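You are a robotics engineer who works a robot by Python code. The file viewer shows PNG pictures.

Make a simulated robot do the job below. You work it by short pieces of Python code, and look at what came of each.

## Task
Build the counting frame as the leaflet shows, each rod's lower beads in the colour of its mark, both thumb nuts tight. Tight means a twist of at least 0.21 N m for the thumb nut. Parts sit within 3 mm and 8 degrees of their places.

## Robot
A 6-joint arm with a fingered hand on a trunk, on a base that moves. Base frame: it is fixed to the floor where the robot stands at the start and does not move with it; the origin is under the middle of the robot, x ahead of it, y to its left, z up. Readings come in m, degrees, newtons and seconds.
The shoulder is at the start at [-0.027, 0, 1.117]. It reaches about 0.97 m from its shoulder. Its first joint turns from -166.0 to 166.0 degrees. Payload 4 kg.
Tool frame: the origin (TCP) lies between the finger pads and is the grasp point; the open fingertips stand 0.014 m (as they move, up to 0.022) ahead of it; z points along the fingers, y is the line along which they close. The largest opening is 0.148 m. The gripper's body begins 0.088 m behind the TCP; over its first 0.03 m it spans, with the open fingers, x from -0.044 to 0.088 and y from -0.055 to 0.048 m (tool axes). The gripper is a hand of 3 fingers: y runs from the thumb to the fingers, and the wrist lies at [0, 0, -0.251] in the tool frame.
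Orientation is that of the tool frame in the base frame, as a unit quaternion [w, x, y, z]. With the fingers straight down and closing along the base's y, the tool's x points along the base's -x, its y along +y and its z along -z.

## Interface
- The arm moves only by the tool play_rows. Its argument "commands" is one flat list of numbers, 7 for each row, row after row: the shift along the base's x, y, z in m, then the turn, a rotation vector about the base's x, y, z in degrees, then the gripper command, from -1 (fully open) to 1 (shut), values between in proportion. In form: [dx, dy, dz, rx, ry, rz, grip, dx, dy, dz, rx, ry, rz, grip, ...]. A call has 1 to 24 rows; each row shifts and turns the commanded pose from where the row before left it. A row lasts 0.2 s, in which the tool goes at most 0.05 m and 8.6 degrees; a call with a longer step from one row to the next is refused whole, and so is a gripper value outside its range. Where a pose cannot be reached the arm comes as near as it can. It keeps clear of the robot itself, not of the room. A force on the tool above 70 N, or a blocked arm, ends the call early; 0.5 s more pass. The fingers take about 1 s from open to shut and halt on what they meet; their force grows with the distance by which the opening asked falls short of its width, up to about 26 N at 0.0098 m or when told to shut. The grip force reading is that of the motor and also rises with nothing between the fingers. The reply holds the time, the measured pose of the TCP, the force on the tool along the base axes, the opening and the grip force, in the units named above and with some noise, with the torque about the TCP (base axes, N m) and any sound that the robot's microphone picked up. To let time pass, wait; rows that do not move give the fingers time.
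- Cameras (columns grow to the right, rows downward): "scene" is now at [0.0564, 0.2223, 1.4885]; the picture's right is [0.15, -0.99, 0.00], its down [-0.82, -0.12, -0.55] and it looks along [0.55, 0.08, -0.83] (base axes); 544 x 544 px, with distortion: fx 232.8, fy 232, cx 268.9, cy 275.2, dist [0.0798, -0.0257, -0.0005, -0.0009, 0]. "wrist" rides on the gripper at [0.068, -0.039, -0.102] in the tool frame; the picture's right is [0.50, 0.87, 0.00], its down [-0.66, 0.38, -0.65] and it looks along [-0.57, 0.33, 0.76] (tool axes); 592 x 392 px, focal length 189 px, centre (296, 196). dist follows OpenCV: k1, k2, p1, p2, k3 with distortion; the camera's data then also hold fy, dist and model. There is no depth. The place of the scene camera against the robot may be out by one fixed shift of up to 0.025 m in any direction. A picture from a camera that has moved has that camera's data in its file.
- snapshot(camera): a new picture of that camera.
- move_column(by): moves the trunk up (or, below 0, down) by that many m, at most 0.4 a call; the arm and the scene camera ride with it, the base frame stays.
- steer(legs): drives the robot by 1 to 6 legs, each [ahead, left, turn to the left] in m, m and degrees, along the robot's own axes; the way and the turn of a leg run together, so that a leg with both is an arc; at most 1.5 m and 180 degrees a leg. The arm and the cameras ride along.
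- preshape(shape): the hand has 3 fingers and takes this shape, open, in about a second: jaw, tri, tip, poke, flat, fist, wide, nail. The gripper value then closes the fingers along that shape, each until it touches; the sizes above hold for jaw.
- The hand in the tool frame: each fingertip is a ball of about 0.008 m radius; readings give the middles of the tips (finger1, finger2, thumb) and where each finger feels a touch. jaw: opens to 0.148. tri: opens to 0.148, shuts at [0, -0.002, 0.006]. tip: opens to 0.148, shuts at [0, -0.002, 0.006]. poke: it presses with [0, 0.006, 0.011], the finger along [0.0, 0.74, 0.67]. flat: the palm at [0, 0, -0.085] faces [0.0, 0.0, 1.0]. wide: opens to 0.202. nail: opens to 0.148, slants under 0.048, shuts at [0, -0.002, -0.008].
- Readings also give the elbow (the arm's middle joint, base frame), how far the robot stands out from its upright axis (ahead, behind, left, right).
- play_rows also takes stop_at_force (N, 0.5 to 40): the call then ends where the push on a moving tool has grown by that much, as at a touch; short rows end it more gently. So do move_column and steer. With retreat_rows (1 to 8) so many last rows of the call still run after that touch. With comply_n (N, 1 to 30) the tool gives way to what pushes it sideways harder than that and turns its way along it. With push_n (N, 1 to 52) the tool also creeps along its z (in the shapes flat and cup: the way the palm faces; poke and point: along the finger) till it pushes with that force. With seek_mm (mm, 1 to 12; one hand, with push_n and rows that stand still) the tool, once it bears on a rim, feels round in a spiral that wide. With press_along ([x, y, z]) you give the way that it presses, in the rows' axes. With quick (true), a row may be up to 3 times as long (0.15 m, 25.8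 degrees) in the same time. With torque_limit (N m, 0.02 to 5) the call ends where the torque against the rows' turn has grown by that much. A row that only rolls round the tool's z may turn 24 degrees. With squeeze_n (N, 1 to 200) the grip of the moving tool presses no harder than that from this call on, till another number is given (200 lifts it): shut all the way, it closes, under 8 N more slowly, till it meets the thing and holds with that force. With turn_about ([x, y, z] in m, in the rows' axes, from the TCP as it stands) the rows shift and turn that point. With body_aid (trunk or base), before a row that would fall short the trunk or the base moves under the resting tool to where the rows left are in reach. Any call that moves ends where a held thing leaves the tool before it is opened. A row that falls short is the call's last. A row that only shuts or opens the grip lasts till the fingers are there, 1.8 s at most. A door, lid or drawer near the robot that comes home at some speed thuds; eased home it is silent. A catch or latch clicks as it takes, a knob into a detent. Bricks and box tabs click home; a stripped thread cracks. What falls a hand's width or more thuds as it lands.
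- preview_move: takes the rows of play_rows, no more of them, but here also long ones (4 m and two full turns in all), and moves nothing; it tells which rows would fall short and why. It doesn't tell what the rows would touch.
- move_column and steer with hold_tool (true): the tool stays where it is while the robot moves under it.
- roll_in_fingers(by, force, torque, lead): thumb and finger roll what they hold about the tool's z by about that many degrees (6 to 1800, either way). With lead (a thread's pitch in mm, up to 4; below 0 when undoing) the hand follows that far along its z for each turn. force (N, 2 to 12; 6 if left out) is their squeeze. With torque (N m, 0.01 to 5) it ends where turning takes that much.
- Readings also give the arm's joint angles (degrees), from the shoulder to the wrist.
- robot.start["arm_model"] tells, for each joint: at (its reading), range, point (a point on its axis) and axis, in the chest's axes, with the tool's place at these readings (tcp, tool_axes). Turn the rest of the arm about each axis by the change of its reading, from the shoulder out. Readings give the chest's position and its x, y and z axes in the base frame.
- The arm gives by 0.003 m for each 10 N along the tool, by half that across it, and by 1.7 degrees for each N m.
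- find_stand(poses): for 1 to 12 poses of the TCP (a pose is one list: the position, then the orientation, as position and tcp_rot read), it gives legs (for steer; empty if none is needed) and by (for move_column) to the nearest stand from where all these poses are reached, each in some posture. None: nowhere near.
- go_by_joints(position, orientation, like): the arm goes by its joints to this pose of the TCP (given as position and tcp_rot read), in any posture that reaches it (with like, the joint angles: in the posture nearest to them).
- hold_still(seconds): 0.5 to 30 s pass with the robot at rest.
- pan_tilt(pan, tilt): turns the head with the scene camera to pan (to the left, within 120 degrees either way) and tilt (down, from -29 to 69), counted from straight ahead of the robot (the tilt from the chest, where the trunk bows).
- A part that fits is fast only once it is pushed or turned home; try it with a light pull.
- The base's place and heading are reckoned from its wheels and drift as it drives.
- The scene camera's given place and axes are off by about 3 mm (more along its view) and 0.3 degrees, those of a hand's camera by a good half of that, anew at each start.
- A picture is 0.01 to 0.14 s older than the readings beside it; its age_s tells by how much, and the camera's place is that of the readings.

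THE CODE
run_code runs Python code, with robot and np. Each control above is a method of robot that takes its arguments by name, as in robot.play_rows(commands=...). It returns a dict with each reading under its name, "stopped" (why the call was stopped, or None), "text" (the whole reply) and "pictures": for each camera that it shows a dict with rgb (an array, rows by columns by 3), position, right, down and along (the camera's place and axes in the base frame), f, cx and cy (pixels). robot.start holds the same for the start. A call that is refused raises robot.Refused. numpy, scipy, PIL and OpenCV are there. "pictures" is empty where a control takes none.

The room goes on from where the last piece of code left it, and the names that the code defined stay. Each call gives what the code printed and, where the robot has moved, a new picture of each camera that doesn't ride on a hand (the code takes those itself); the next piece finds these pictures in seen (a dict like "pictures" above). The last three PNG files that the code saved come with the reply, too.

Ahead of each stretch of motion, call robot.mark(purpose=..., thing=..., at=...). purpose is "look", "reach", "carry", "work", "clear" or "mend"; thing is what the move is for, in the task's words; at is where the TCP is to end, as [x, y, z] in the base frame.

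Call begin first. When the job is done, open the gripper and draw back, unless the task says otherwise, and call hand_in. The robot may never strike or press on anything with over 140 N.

Request:
begin()

```text
The code runs in /workdir/runs/start0.
time_s: 0.0
position: [0.3611, -0.1952, 0.9875]
tcp_rot: [0.001, 0.0, 1.0, 0.0]
force: [-0.5, -0.2, -0.1]
moment: [0.0, 0.03, -0.03]
width: 0.148
gripper_force: 0.0
shape: jaw
fingertips: [[0.071, 0.0413, 0.006], [-0.071, 0.0405, 0.0056], [-0.0002, -0.0821, 0.0055]]
joint angles: [28.0, 12.8, 0.0, 115.2, 5.3, 45.0, -121.6]
elbow: [0.1284, -0.0591, 1.4544]
trunk travel left (down, up): [-0.267, 0.05]
robot x, y, heading: [0.0023, 0.0007, -0.2]
stands out: [0.444, 0.283, 0.337, 0.286]
chest position: [-0.0568, 0.0009, 1.1201]
chest axes: [[0.9902, 0.0, -0.14], [0.0, 1.0, 0.0], [0.14, 0.0, 0.9902]]
head pan, tilt: [8.4, 56.4]
at 0 s; pictures: scene
```

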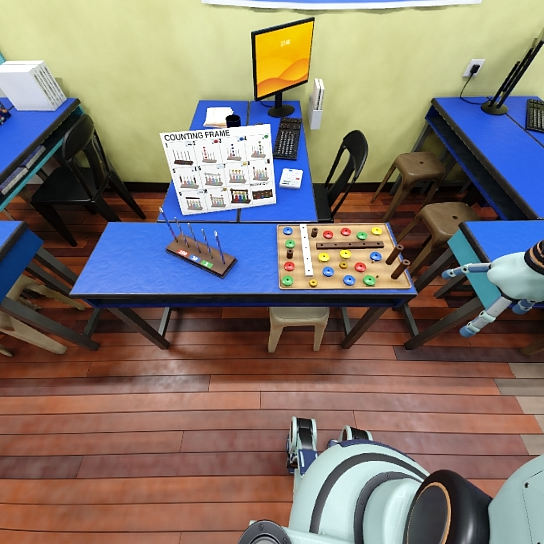

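```python
import json, os
from PIL import Image
for k,v in robot.start.items():
    if k not in ('pictures','text'): print(k, v)
p=robot.start['pictures']
for k,v in p.items():
    print(k, {a:(b if a!='rgb' else b.shape) for a,b in v.items()})
im=Image.fromarray(p['scene']['rgb'])
im.crop((150,115,290,225)).resize((1260,990),Image.LANCZOS).save('a.png')
im.crop((150,200,420,305)).resize((1620,630),Image.LANCZOS).save('b.png')
print(os.getcwd(), os.listdir('.'))
```

```text
stopped None
time_s 0.0
position [0.3611, -0.1952, 0.9875]
tcp_rot [0.001, 0.0, 1.0, 0.0]
force [-0.5, -0.2, -0.1]
moment [0.0, 0.03, -0.03]
width 0.148
gripper_force 0.0
shape jaw
fingertips [[0.071, 0.0413, 0.006], [-0.071, 0.0405, 0.0056], [-0.0002, -0.0821, 0.0055]]
joint angles [28.0, 12.8, 0.0, 115.2, 5.3, 45.0, -121.6]
elbow [0.1284, -0.0591, 1.4544]
trunk travel left (down, up) [-0.267, 0.05]
robot x, y, heading [0.0023, 0.0007, -0.2]
stands out [0.444, 0.283, 0.337, 0.286]
chest position [-0.0568, 0.0009, 1.1201]
chest axes [[0.9902, 0.0, -0.14], [0.0, 1.0, 0.0], [0.14, 0.0, 0.9902]]
head pan, tilt [8.4, 56.4]
arm_model {'at': [28.01, 12.77, 0.0, 115.22, 5.33, 45.02, -121.55], 'range': [[-164.0, 164.0], [-84.0, 118.0], [0.0, 0.0], [2.0, 147.0], [-164.0, 164.0], [-115.0, 115.0], [-172.0, 172.0]], 'point': [[0.03, 0.0, -0.1675], [0.03, 0.0, 0.0], [0.0519, -0.0117, 0.1095], [0.1358, -0.0563, 0.3567], [0.2334, -0.1082, 0.3186], [0.3969, -0.1952, 0.174], [0.4067, -0.1952, 0.1047]], 'axis': [[0.0, 0.0, -1.0], [0.4696, 0.8829, 0.0], [0.0, 0.0, 0.0], [0.4696, 0.8829, 0.0], [0.6958, -0.3701, -0.6155], [0.5181, 0.8522, 0.0732], [0.14, -0.0001, -0.9902]], 'slides': [False, False, False, False, False, False, False], 'tcp': [0.432, -0.1952, -0.0742], 'tool_axes': [[-0.9902, -0.0001, -0.14], [-0.0001, 1.0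, -0.0001], [0.14, -0.0001, -0.9902]]}
scene {'position': array([0.0564, 0.2223, 1.4885]), 'right': array([ 0.1458, -0.9893,  0.    ]), 'down': array([-0.8243, -0.1215, -0.553 ]), 'along': array([ 0.5471,  0.0806, -0.8332]), 'f': 232.8, 'cx': 268.9, 'cy': 275.2, 'fy': 232.0, 'dist': array([ 0.0798, -0.0257, -0.0005, -0.0009,  0.    ]), 'model': 'radial', 'age_s': 0.024, 'rgb': (544, 544, 3)}
wrist {'position': array([ 0.2919, -0.2351,  1.0912]), 'right': array([-0.5012,  0.8654,  0.0016]), 'down': array([0.6552, 0.3782, 0.6539]), 'along': array([ 0.5652,  0.3287, -0.7566]), 'f': 189.2, 'cx': 296.0, 'cy': 196.0, 'age_s': 0.016, 'rgb': (392, 592, 3)}
/workdir/runs/start0 ['now.json', '.link', '.new', 'a.png', '.mark', '.shown', 'printed.txt', 'pics', 'b.png']
at 0 s; pictures: a.png, b.png
```

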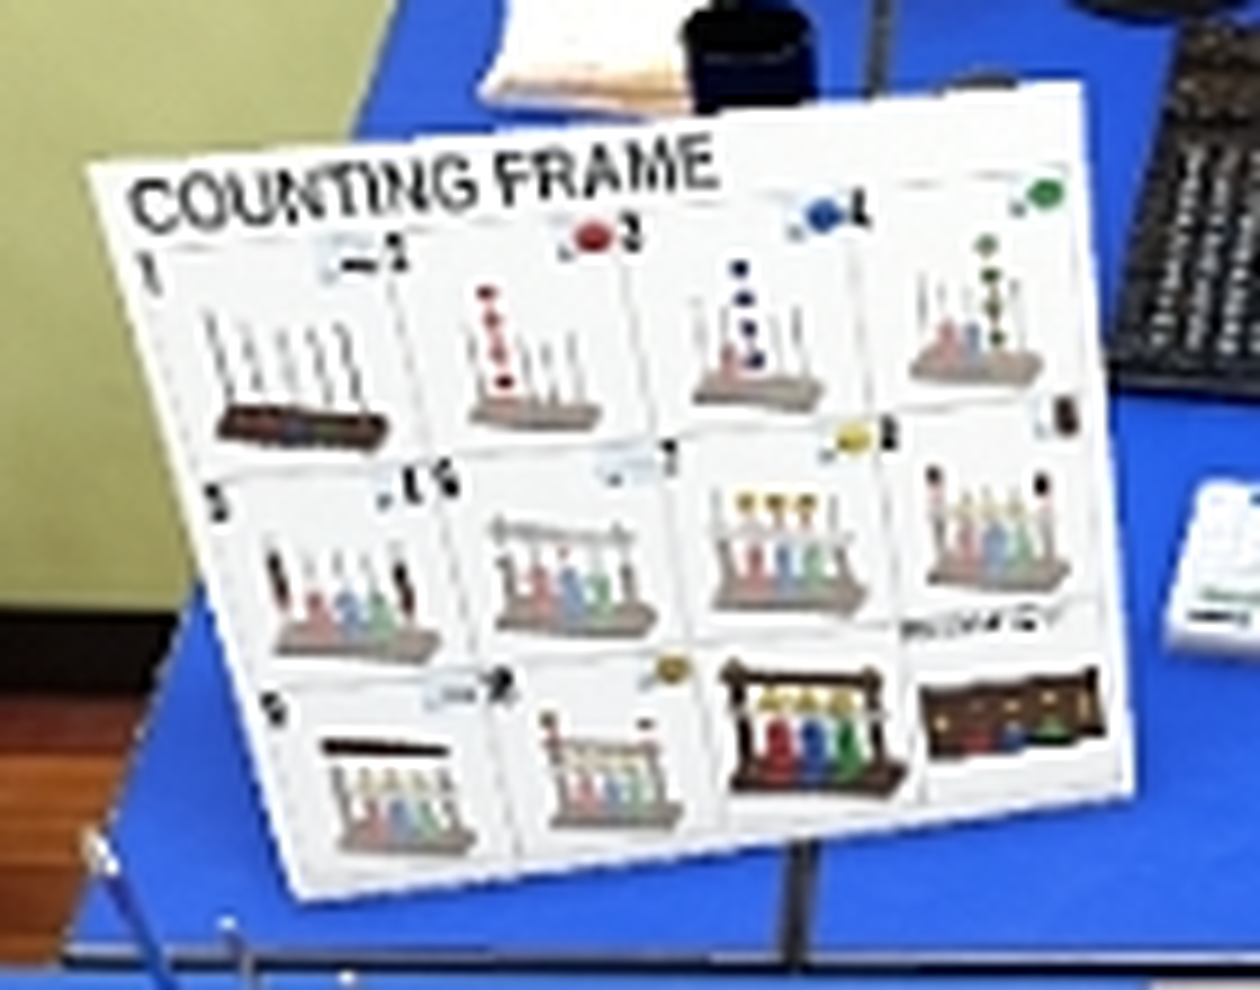

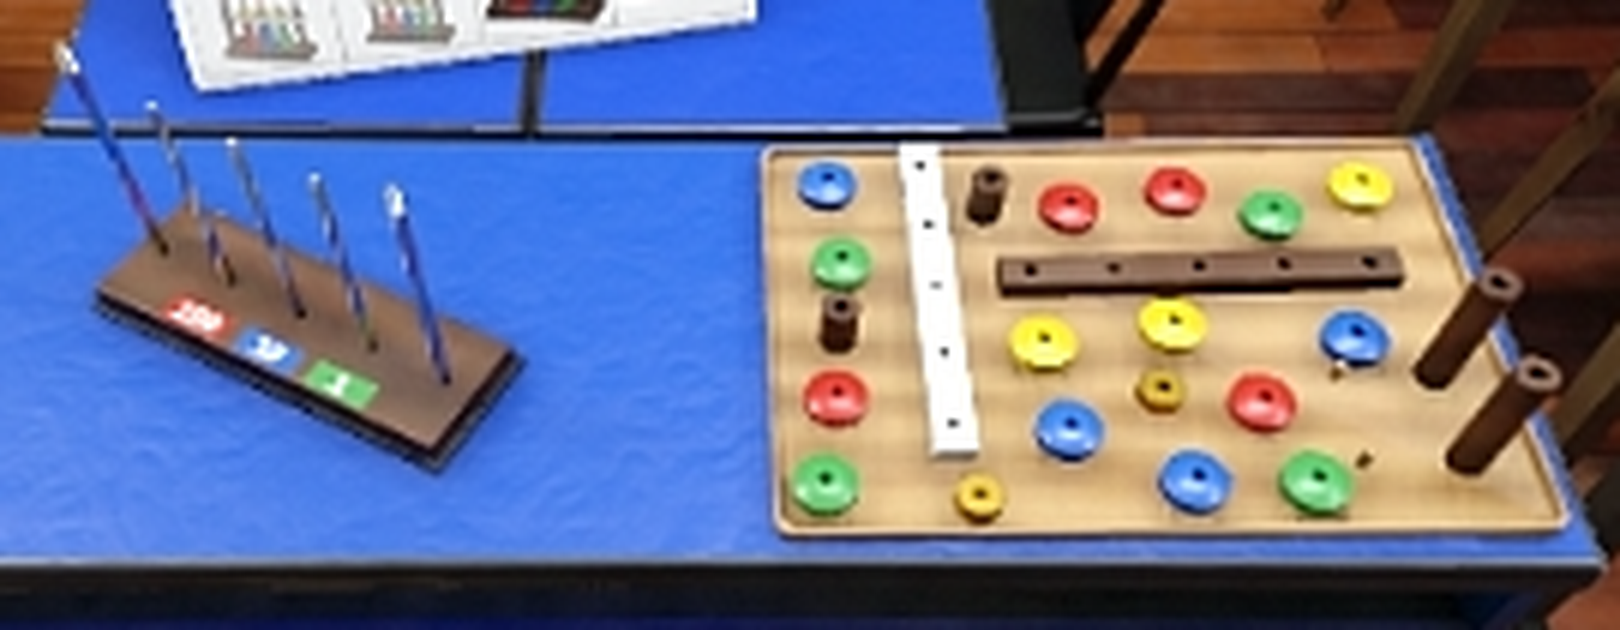

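```python
r=robot.snapshot(camera='wrist')
print(r.keys()); print(r['text'])
w=r['pictures']['wrist']
Image.fromarray(w['rgb']).resize((1776,1176),Image.LANCZOS).save('a.png')
r=robot.snapshot(camera='scene')
s=r['pictures']['scene']
Image.fromarray(s['rgb']).resize((1632,1632),Image.LANCZOS).save('b.png')
print(os.listdir('pics'))
print(open('now.json').read()[:1500])
```

```text
dict_keys(['stopped', 'text', 'taken', 'pictures'])
taken
['001_scene.png', '000_scene.png', '000_wrist.json', '000_scene.json', '003_scene.json', '003_scene.png', '000_wrist.png', '002_wrist.png', '002_wrist.json', '001_scene.json']
{"scene": "pics/001_scene"}
at 0 s; pictures: a.png, b.png
```

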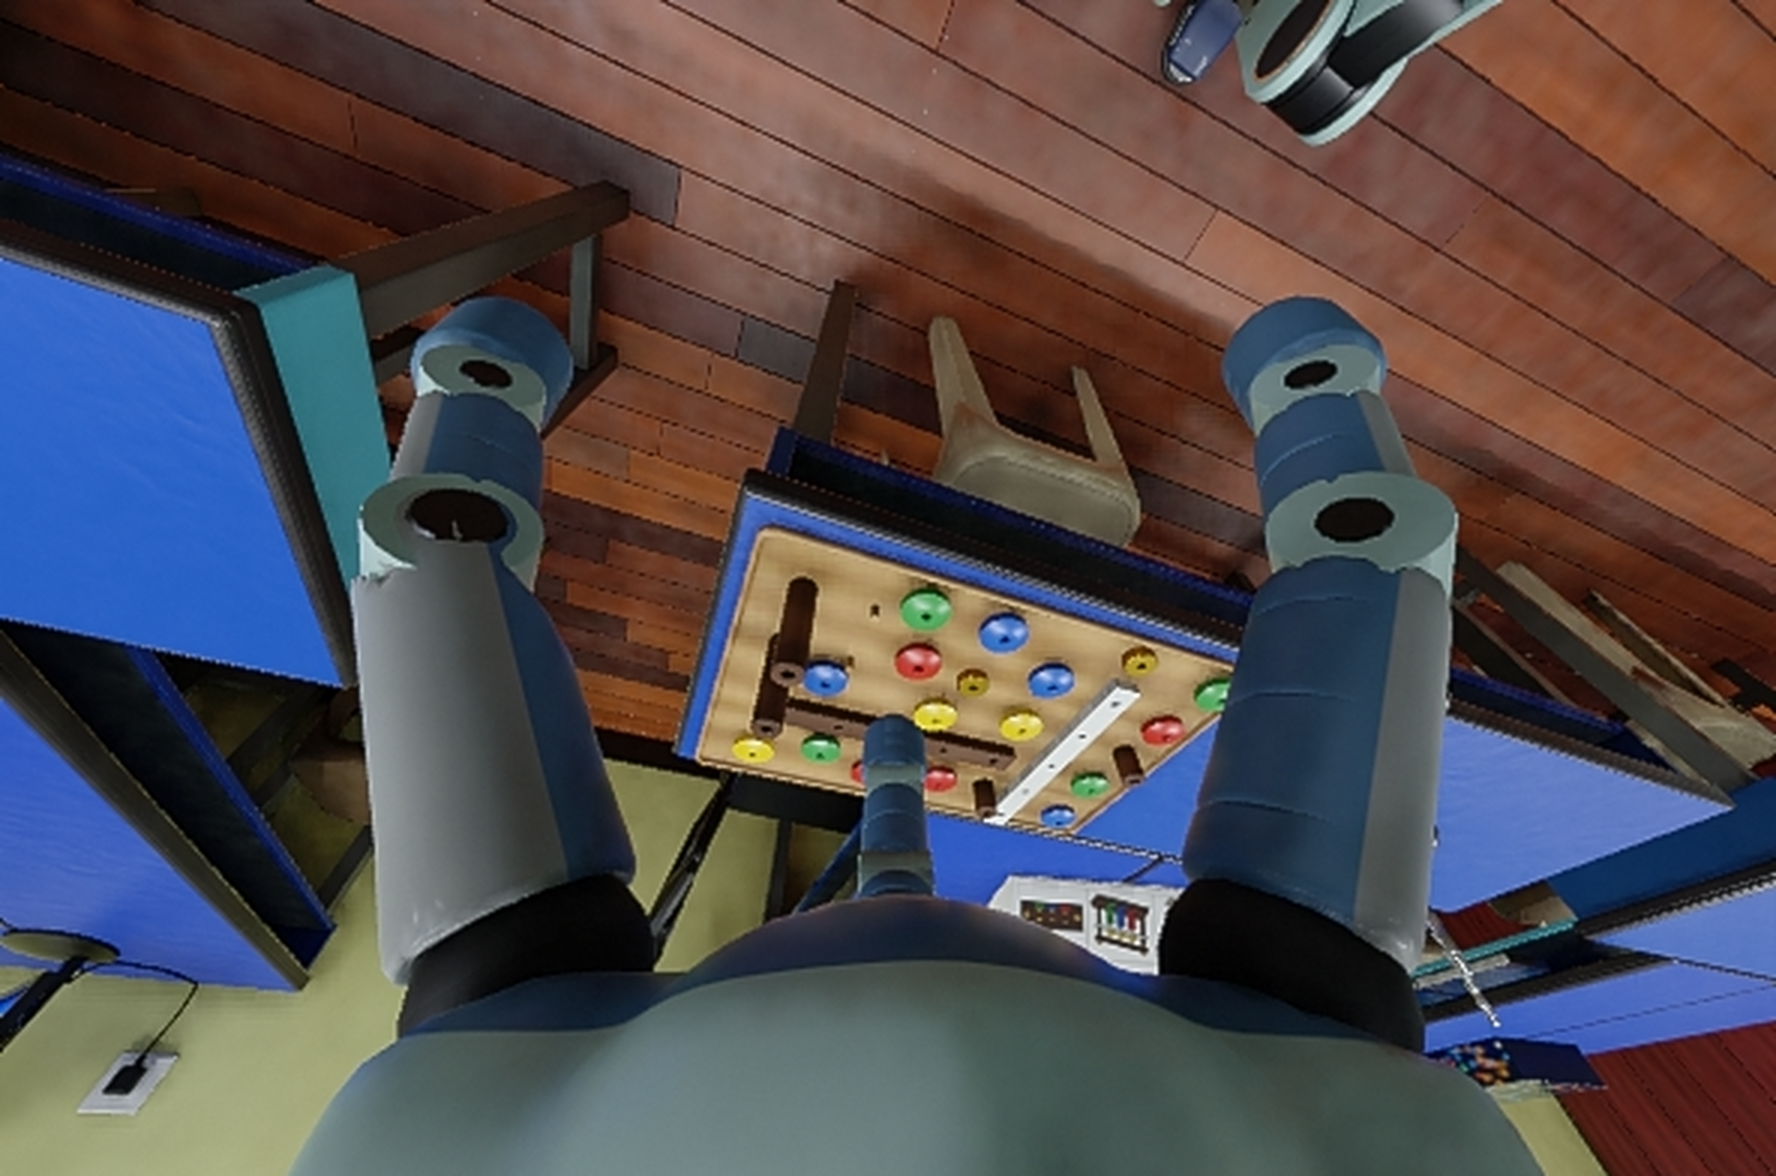

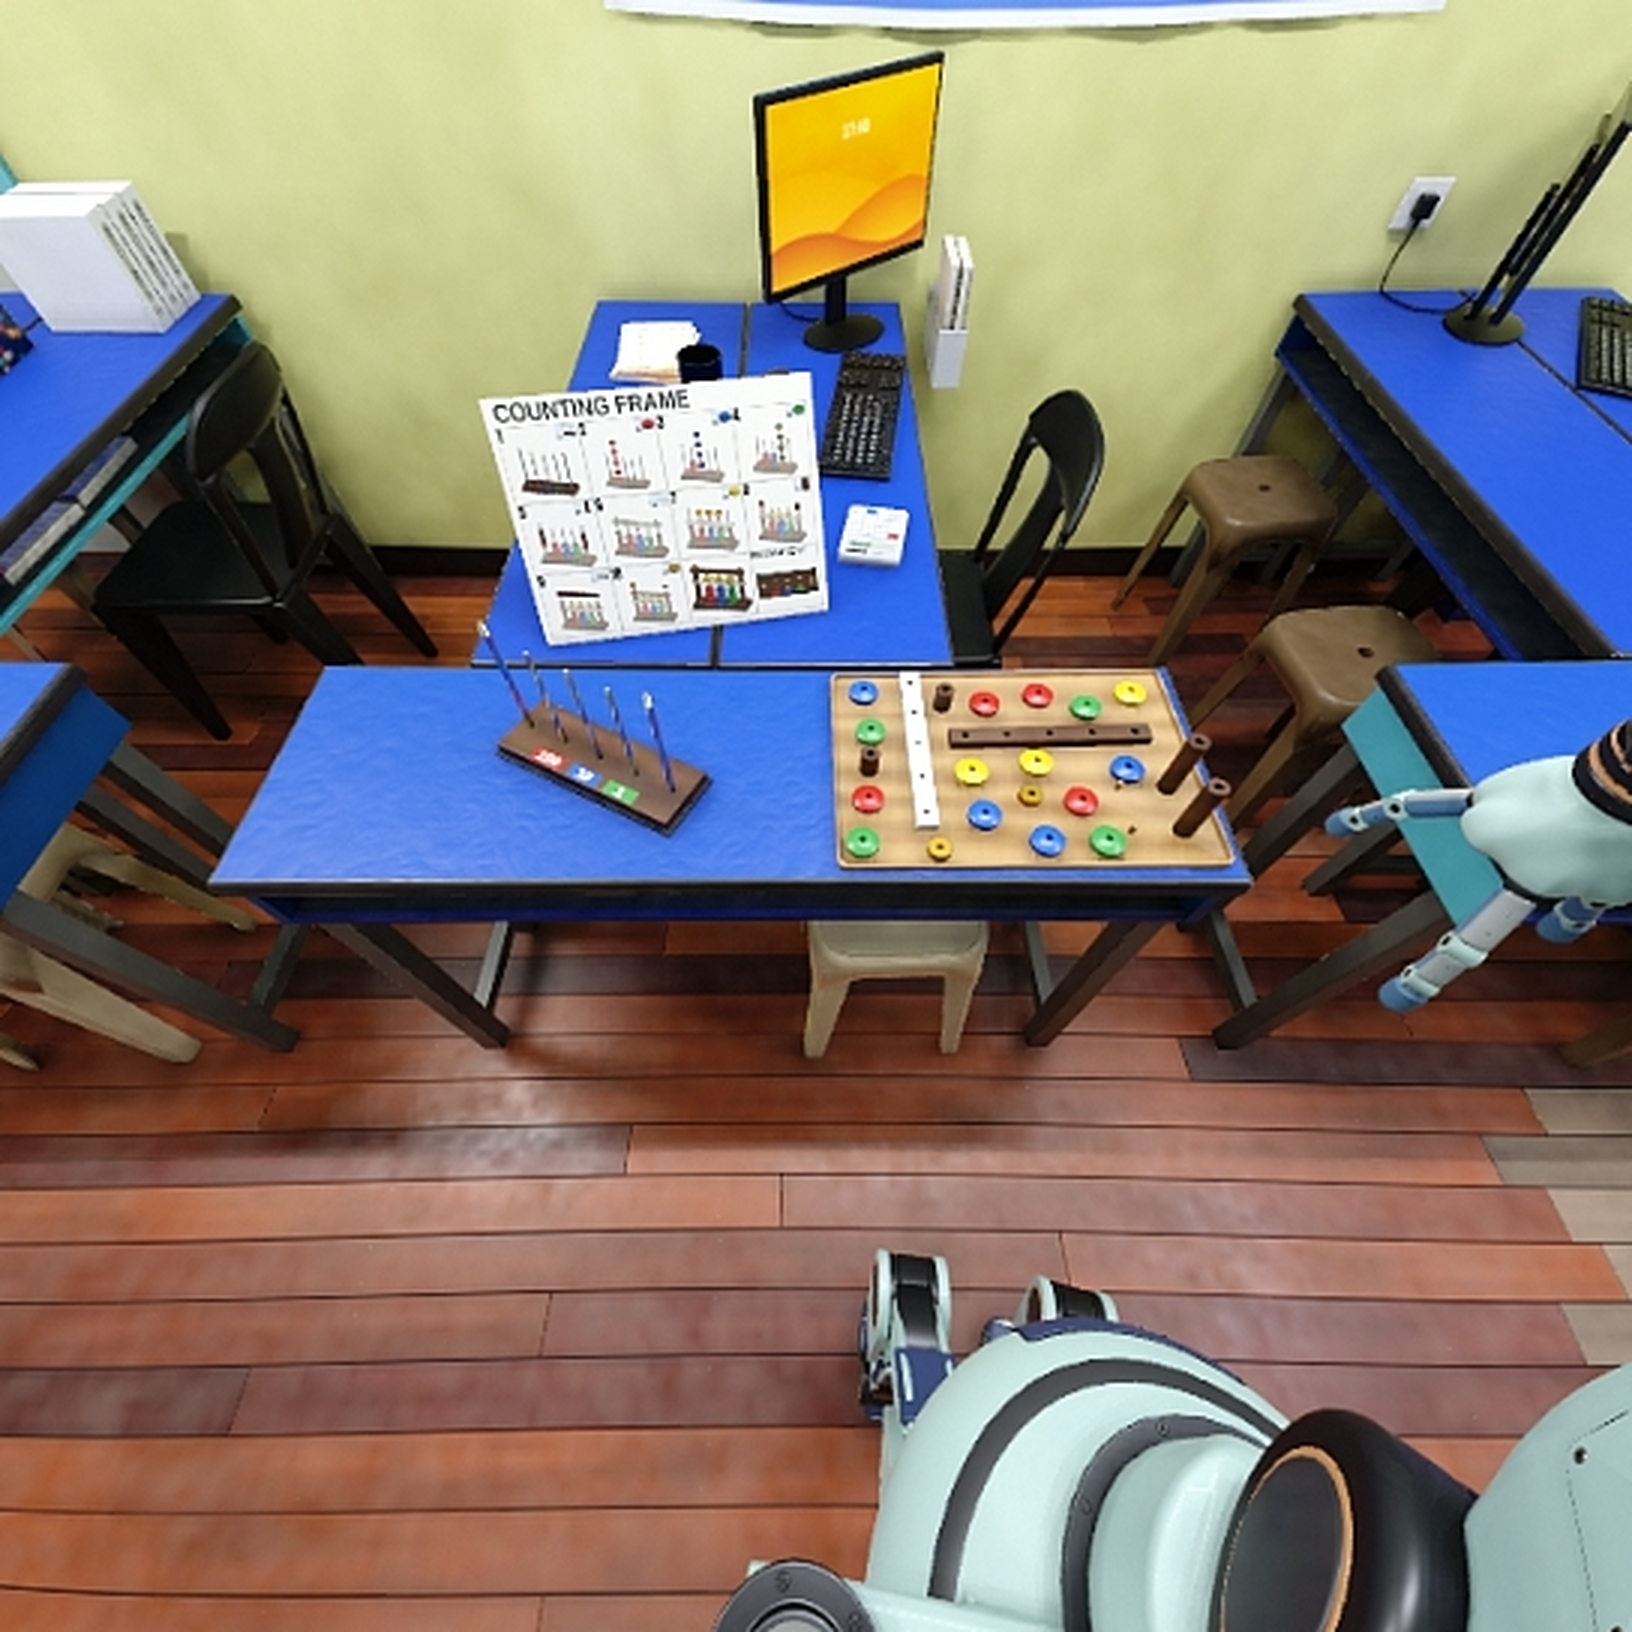

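```python
import cv2
from scipy.spatial.transform import Rotation as Rot
np.set_printoptions(precision=4, suppress=True, linewidth=150)
def camR(c):
    R=np.array([c['right'],c['down'],c['along']],float)
    u,s,vt=np.linalg.svd(R); return u@vt
def camK(c): return np.array([[c['f'],0,c['cx']],[0,c.get('fy',c['f']),c['cy']],[0,0,1.]])
def camD(c): return np.array(c.get('dist',np.zeros(5)),float)
# pixel convention: continuous coords with (0,0) at the corner of the first pixel
def ray(c,uv):
    n=cv2.undistortPointsIter(np.array([[uv]],float),camK(c),camD(c),None,None,(3,50,1e-10))[0,0]
    d=camR(c).T@np.array([n[0],n[1],1.]); return d/np.linalg.norm(d)
def proj(c,P):
    P=np.atleast_2d(np.array(P,float))
    q=(P-np.array(c['position']))@camR(c).T
    uv,_=cv2.projectPoints(q,np.zeros(3),np.zeros(3),camK(c),camD(c))
    return uv[:,0,:]
def onz(c,uv,z):
    d=ray(c,uv); o=np.array(c['position']); return o+d*(z-o[2])/d[2]
def tri(obs):
    A=np.zeros((3,3));b=np.zeros(3)
    for c,uv in obs:
        d=ray(c,uv);M=np.eye(3)-np.outer(d,d);A+=M;b+=M@np.array(c['position'])
    P=np.linalg.solve(A,b)
    return P,[np.round(proj(c,P)[0]-uv,1) for c,uv in obs]
S0=s;W0=w
pairs={'g':((1107,841),(925,607)),'b':((1047,840),(1003,632)),'r':((1080,800),(918,660)),'b2':((984,814),(1051,679)),'y':((971,771),(1021,724)),'yfar':((1129,692),(753,747)),'bfar':((862,692),(1057,815)),'r2':((868,798),(1162,729)),'corner':((1250,880),(750,472)),'cornerL':((210,882),(1733,803)),'sp':((1218,789),(788,673)),'sp2':((1198,743),(768,726))}
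for k,(a,b) in pairs.items():
    print(k,*tri([(S0,np.array(a)/3),(W0,np.array(b)/3)]))
```

```text
g [ 0.5411 -0.0626  0.7777] [array([-0.5,  2.8]), array([-1.9,  3.9])]
b [0.5326 0.0059 0.7776] [array([-0.5,  2.7]), array([-1.8,  3.7])]
r [ 0.5969 -0.0348  0.7769] [array([-0.8,  2.9]), array([-2.1,  3.9])]
b2 [0.5603 0.0793 0.7758] [array([-0.5,  2.8]), array([-1.8,  3.6])]
y [0.6243 0.0972 0.7767] [array([-0.7,  2.7]), array([-1.7,  3.4])]
yfar [ 0.7934 -0.1085  0.7736] [array([-1.7,  2.8]), array([-2.6,  3.5])]
bfar [0.7467 0.2494 0.7724] [array([-0.8,  2.5]), array([-1.4,  2.8])]
r2 [0.5649 0.2216 0.7745] [array([-0.5,  2.8]), array([-1.6,  3.3])]
corner [ 0.5112 -0.2191  0.7673] [array([-0.3,  4.5]), array([-2.8,  7.3])]
cornerL [0.3477 0.9521 0.7555] [array([-0.4,  3.5]), array([-2.1,  2.8])]
sp [ 0.5741 -0.1516  0.8558] [array([-1.3,  2.6]), array([-2.7,  4.1])]
sp2 [ 0.6396 -0.1404  0.8533] [array([-1.7,  2.8]), array([-3. ,  4.2])]
at 0 s; pictures: none, as the robot has not moved
```

```python
from scipy.optimize import least_squares
def q2R(q): return Rot.from_quat([q[1],q[2],q[3],q[0]]).as_matrix()
def R2q(R):
    q=Rot.from_matrix(R).as_quat(); return [float(q[3]),float(q[0]),float(q[1]),float(q[2])]
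st=robot.start
tips=np.array(st['position'])+np.array(st['fingertips'])@q2R(st['tcp_rot']).T
print(tips, proj(S0,tips)*3)
tipuv=np.array([(1398,997),(1340,826),(1557,927)])/3
def shifted(c,s):
    d=dict(c); d['position']=np.array(c['position'])+s; return d
def res(s):
    c=shifted(S0,s); out=list((proj(c,tips)-tipuv).ravel())
    for k,(a,b) in pairs.items():
        P,e=tri([(c,np.array(a)/3),(W0,np.array(b)/3)])
        out+=list(proj(c,P)[0]-np.array(a)/3)+list(proj(W0,P)[0]-np.array(b)/3)
    return np.array(out+list(s/0.02))
f=least_squares(res,np.zeros(3));print(f.x,np.round(f.fun,1))
SH=f.x; c=shifted(S0,SH)
for k,(a,b) in pairs.items():
    print(k,*tri([(c,np.array(a)/3),(W0,np.array(b)/3)]))
for n,uv in {'legR':(1037,1045),'legL':(500,1047),'stoolL':(815,1057),'stoolR':(950,1052),'nextR':(1225,1047),'nextL':(285,1048)}.items(): print(n,onz(c,np.array(uv)/3,0))
for n,uv in {'FL':(210,882),'FR':(1250,880),'BL':(325,668),'BR':(1168,668),'rod1':(531,723),'rod5':(673,791)}.items(): print(n,onz(c,np.array(uv)/3,0.76 if n[0]!='r' else 0.78))
```

```text
[[ 0.2901 -0.1539  0.9814]
 [ 0.4321 -0.1547  0.982 ]
 [ 0.3613 -0.2773  0.982 ]] [[1373.9303 1011.272 ]
 [1323.1236  844.8965]
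 [1527.5575  944.6461]]
[-0.0033 -0.0016 -0.028 ] [-0.1 -1.4  0.7 -1.1 -0.1 -1.  -0.   0.2 -0.1  0.2 -0.   0.1 -0.1  0.2 -0.1  0.3 -0.2  0.3 -0.   0.3 -0.2  0.3 -0.   0.2 -0.1  0.2 -0.1  0.2 -0.2
  0.3 -0.   0.  -0.   0.  -0.   0.3 -0.2  0.3 -0.1  1.9 -1.2  3.  -0.1  1.2 -0.7  0.9  0.2 -0.4  0.4 -0.7  0.1 -0.2  0.2 -0.2 -0.2 -0.1 -1.4]
g [ 0.5369 -0.0597  0.7675] [array([-0. ,  0.2]), array([-0.1,  0.2])]
b [0.5272 0.0084 0.7693] [array([-0. ,  0.1]), array([-0.1,  0.2])]
r [ 0.5909 -0.0326  0.7687] [array([-0.1,  0.3]), array([-0.2,  0.3])]
b2 [0.5531 0.0805 0.7695] [array([-0. ,  0.3]), array([-0.2,  0.3])]
y [0.6156 0.0973 0.7712] [array([-0. ,  0.2]), array([-0.1,  0.2])]
yfar [ 0.7813 -0.1065  0.7688] [array([-0.1,  0.2]), array([-0.2,  0.3])]
bfar [0.7336 0.2452 0.7692] [array([-0.,  0.]), array([-0.,  0.])]
r2 [0.5557 0.2196 0.7707] [array([-0. ,  0.3]), array([-0.2,  0.3])]
corner [ 0.5138 -0.2188  0.7464] [array([-0.1,  1.9]), array([-1.2,  3. ])]
cornerL [0.3396 0.9224 0.76  ] [array([-0.1,  1.2]), array([-0.7,  0.9])]
sp [ 0.5686 -0.1487  0.8466] [array([ 0.2, -0.4]), array([ 0.4, -0.7])]
sp2 [ 0.6313 -0.1377  0.8461] [array([ 0.1, -0.2]), array([ 0.2, -0.2])]
legR [ 0.5446 -0.1847  0.    ]
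legL [0.3835 0.9005 0.    ]
stoolL [0.4513 0.2621 0.    ]
stoolR [ 0.5027 -0.0097  0.    ]
nextR [ 0.6013 -0.555   0.    ]
nextL [ 0.3282  1.3173 -0.    ]
FL [0.3437 0.9246 0.76  ]
FR [ 0.5127 -0.2122  0.76  ]
BL [0.6729 0.9744 0.76  ]
BR [ 0.8452 -0.1675  0.76  ]
rod1 [0.6046 0.6576 0.78  ]
rod5 [0.5261 0.4533 0.78  ]
at 0 s; pictures: none, as the robot has not moved
```

```python
def Rz(a): return Rot.from_euler('z',a,degrees=True).as_matrix()
R0=np.diag([-1.,1,-1])
def Rdown(yaw): return Rz(yaw)@R0
P=[(0.781,-0.1065,0.765),(0.781,-0.1065,0.85),(0.569,-0.149,0.83),(0.631,-0.138,0.95),(0.734,0.245,0.765),(0.605,0.658,0.98),(0.605,0.658,0.88),(0.526,0.453,0.98),(0.50,0.22,0.765)]
r=robot.find_stand(poses=[list(p)+R2q(Rdown(0)) for p in P]); print(r['text'])
for z in (0.05,0.1,0.2,0.4,0.5): print(z,onz(c,np.array((912,1252))/3,z),onz(c,np.array((1060,1280))/3,z))
import inspect
print([m for m in dir(robot) if not m.startswith('_')])
```

```text
legs: None
by: None
0.05 [0.1453 0.0538 0.05  ] [ 0.1454 -0.1893  0.05  ]
0.1 [0.1421 0.0597 0.1   ] [ 0.1421 -0.1748  0.1   ]
0.2 [0.1355 0.0715 0.2   ] [ 0.1356 -0.1457  0.2   ]
0.4 [0.1225 0.0952 0.4   ] [ 0.1225 -0.0876  0.4   ]
0.5 [0.1159 0.1071 0.5   ] [ 0.116  -0.0585  0.5   ]
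['Refused', 'start']
at 0 s; pictures: scene
```

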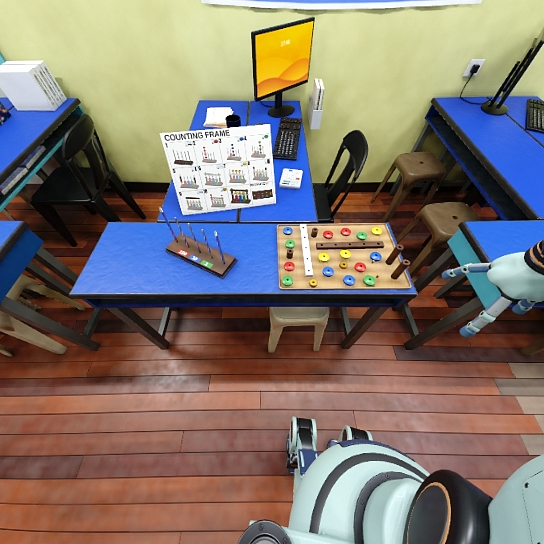

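```python
def fs(P,yaw=0):
    r=robot.find_stand(poses=[list(p)+R2q(Rdown(yaw)) for p in P]); return r['text'].replace('\n',' ')
print('tray',fs(P[:5]))
print('frame',fs(P[5:8]))
print('far yellow',fs(P[:1]))
print('no far',fs(P[2:]))
print('far+rod',fs([P[0],P[5]]))
print('far+rod4',fs([P[0],(0.585,0.607,0.95)]))
print('far+rod5',fs([P[0],P[7]]))
for d in (0.2,0.3,0.35,0.4):
    r=robot.preview_move(commands=[d,0.195,-0.22,0,0,0,-1]); print(d,r['text'])
```

```text
tray legs: [[0.225, -0.075, 0.0]] by: 0.0
frame legs: [[0.15, 0.375, 0.0]] by: 0.0
far yellow legs: [[0.225, -0.075, 0.0]] by: 0.0
no far legs: [[0.15, 0.225, 0.0]] by: 0.0
far+rod legs: [[0.225, 0.075, 0.0], [0.0, 0.0, -90.0]] by: 0.0
far+rod4 legs: [[0.225, 0.075, 0.0]] by: 0.0
far+rod5 legs: [[0.225, 0.075, 0.0]] by: 0.0
0.2 every row is in reach
fingertips at the last pose, as now bent (base frame): [[0.49, 0.041, 0.761], [0.632, 0.041, 0.761], [0.561, -0.082, 0.761]]
0.3 every row is in reach
fingertips at the last pose, as now bent (base frame): [[0.59, 0.041, 0.761], [0.732, 0.041, 0.761], [0.661, -0.082, 0.761]]
0.35 would fall short: row 1 (row 1: the arm is stretched; short by 0.024 m and 0.0 degrees; no clear posture reaches the last pose from here; it does with the base 0.1 m ahead and 0.0 to the left; it does with the tool turned by [21.0, -21.0, 0.0] degrees about the base axes; with body_aid the robot looks for a place from which the rows are in reach)
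fingertips at the last pose, as now bent (base frame): [[0.64, 0.041, 0.761], [0.782, 0.041, 0.761], [0.711, -0.082, 0.761]]
0.4 would fall short: row 1 (row 1: the arm is stretched; short by 0.085 m and 0.0 degrees; no clear posture reaches the last pose from here; it does with the base 0.2 m ahead and 0.0 to the left; with body_aid the robot looks for a place from which the rows are in reach)
fingertips at the last pose, as now bent (base frame): [[0.69, 0.041, 0.761], [0.832, 0.041, 0.761], [0.761, -0.082, 0.761]]
at 0 s; pictures: scene
```

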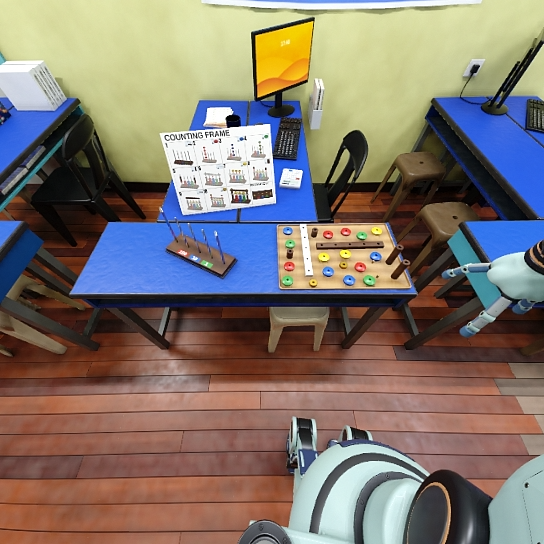

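```python
robot.mark(purpose='reach',thing='counting frame parts on the table',at=[0.59,0.027,0.9875])
r=robot.steer(legs=[[0.2137,0.1518,8.6]]); print(r['text'])
r=robot.pan_tilt(pan=-12,tilt=56); print(r['text'])
```

```text
time_s: 2.3
position: [0.5813, 0.0254, 0.9865]
tcp_rot: [0.0, -0.076, 0.997, 0.0]
force: [0.5, 0.6, 0.0]
moment: [-0.02, 0.01, -0.01]
width: 0.148
gripper_force: 0.0
shape: jaw
fingertips: [[0.071, 0.0413, 0.006], [-0.071, 0.0405, 0.0056], [-0.0002, -0.0821, 0.0055]]
joint angles: [28.0, 12.8, 0.0, 115.2, 5.3, 45.0, -121.5]
elbow: [0.3289, 0.1266, 1.4576]
trunk travel left (down, up): [-0.267, 0.05]
robot x, y, heading: [0.1958, 0.1632, 8.7]
stands out: [0.444, 0.283, 0.337, 0.286]
chest position: [0.1387, 0.1545, 1.1217]
chest axes: [[0.9787, 0.1499, -0.1403], [-0.1515, 0.9885, -0.0002], [0.1386, 0.0214, 0.9901]]
head pan, tilt: [8.4, 56.4]
time_s: 3.5
position: [0.5813, 0.0255, 0.9865]
tcp_rot: [0.0, -0.076, 0.997, 0.0]
force: [1.7, 0.9, 0.4]
moment: [0.0, 0.03, 0.03]
width: 0.148
gripper_force: 0.1
shape: jaw
fingertips: [[0.071, 0.0413, 0.006], [-0.071, 0.0405, 0.0056], [-0.0002, -0.0821, 0.0055]]
joint angles: [28.0, 12.8, 0.0, 115.2, 5.3, 45.0, -121.6]
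elbow: [0.3289, 0.1266, 1.4576]
trunk travel left (down, up): [-0.267, 0.05]
robot x, y, heading: [0.196, 0.1634, 8.7]
stands out: [0.444, 0.283, 0.347, 0.286]
chest position: [0.1386, 0.1545, 1.1216]
chest axes: [[0.9787, 0.1501, -0.14], [-0.1516, 0.9884, 0.0], [0.1384, 0.0212, 0.9902]]
head pan, tilt: [-12.0, 56.0]
at 4 s; pictures: scene
```

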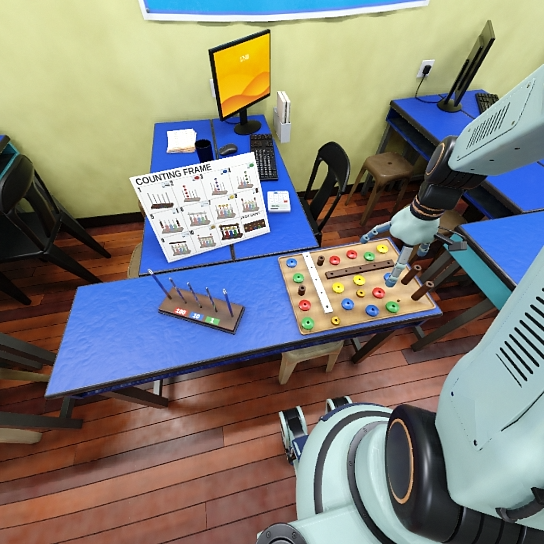

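```python
def snap(cam,n=1):
    L=[robot.snapshot(camera=cam)['pictures'][cam] for i in range(n)]
    d=dict(L[-1])
    d['rgbf']=np.mean([l['rgb'].astype(float) for l in L],0); d['rgb']=np.clip(d['rgbf']+.5,0,255).astype(np.uint8)
    for k in ('position','right','down','along'): d[k]=np.mean([l[k] for l in L],0)
    d['all']=[l['position'] for l in L]
    return d
def show(c,box=None,scale=3,name='a.png',marks=None,grid=0):
    im=Image.fromarray(c['rgb'])
    if box is None: box=(0,0,im.width,im.height)
    im=im.crop(box); im=im.resize((int(im.width*scale),int(im.height*scale)),Image.BICUBIC)
    a=np.array(im)
    if marks is not None:
        for uv in marks:
            p=(int(round((uv[0]-box[0])*scale)),int(round((uv[1]-box[1])*scale)))
            cv2.circle(a,p,2,(255,0,255),-1)
    Image.fromarray(a).save(name)
S1=snap('scene',6);W1=snap('wrist',6)
print(np.array(S1['all']),np.array(W1['all']))
show(S1,(120,145,280,270),10,'a.png')
show(S1,(140,230,450,345),6,'b.png')
show(W1,None,3,'c.png')
```

```text
[[0.2212 0.3621 1.4891]
 [0.2212 0.3621 1.4891]
 [0.2212 0.3621 1.4891]
 [0.2212 0.3621 1.4891]
 [0.2212 0.3621 1.4891]
 [0.2212 0.3621 1.4891]] [[ 0.5199 -0.025   1.0902]
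 [ 0.5199 -0.025   1.0902]
 [ 0.5199 -0.025   1.0902]
 [ 0.5199 -0.025   1.0902]
 [ 0.5199 -0.025   1.0902]
 [ 0.5199 -0.025   1.0902]]
at 4 s; pictures: a.png, b.png, c.png
```

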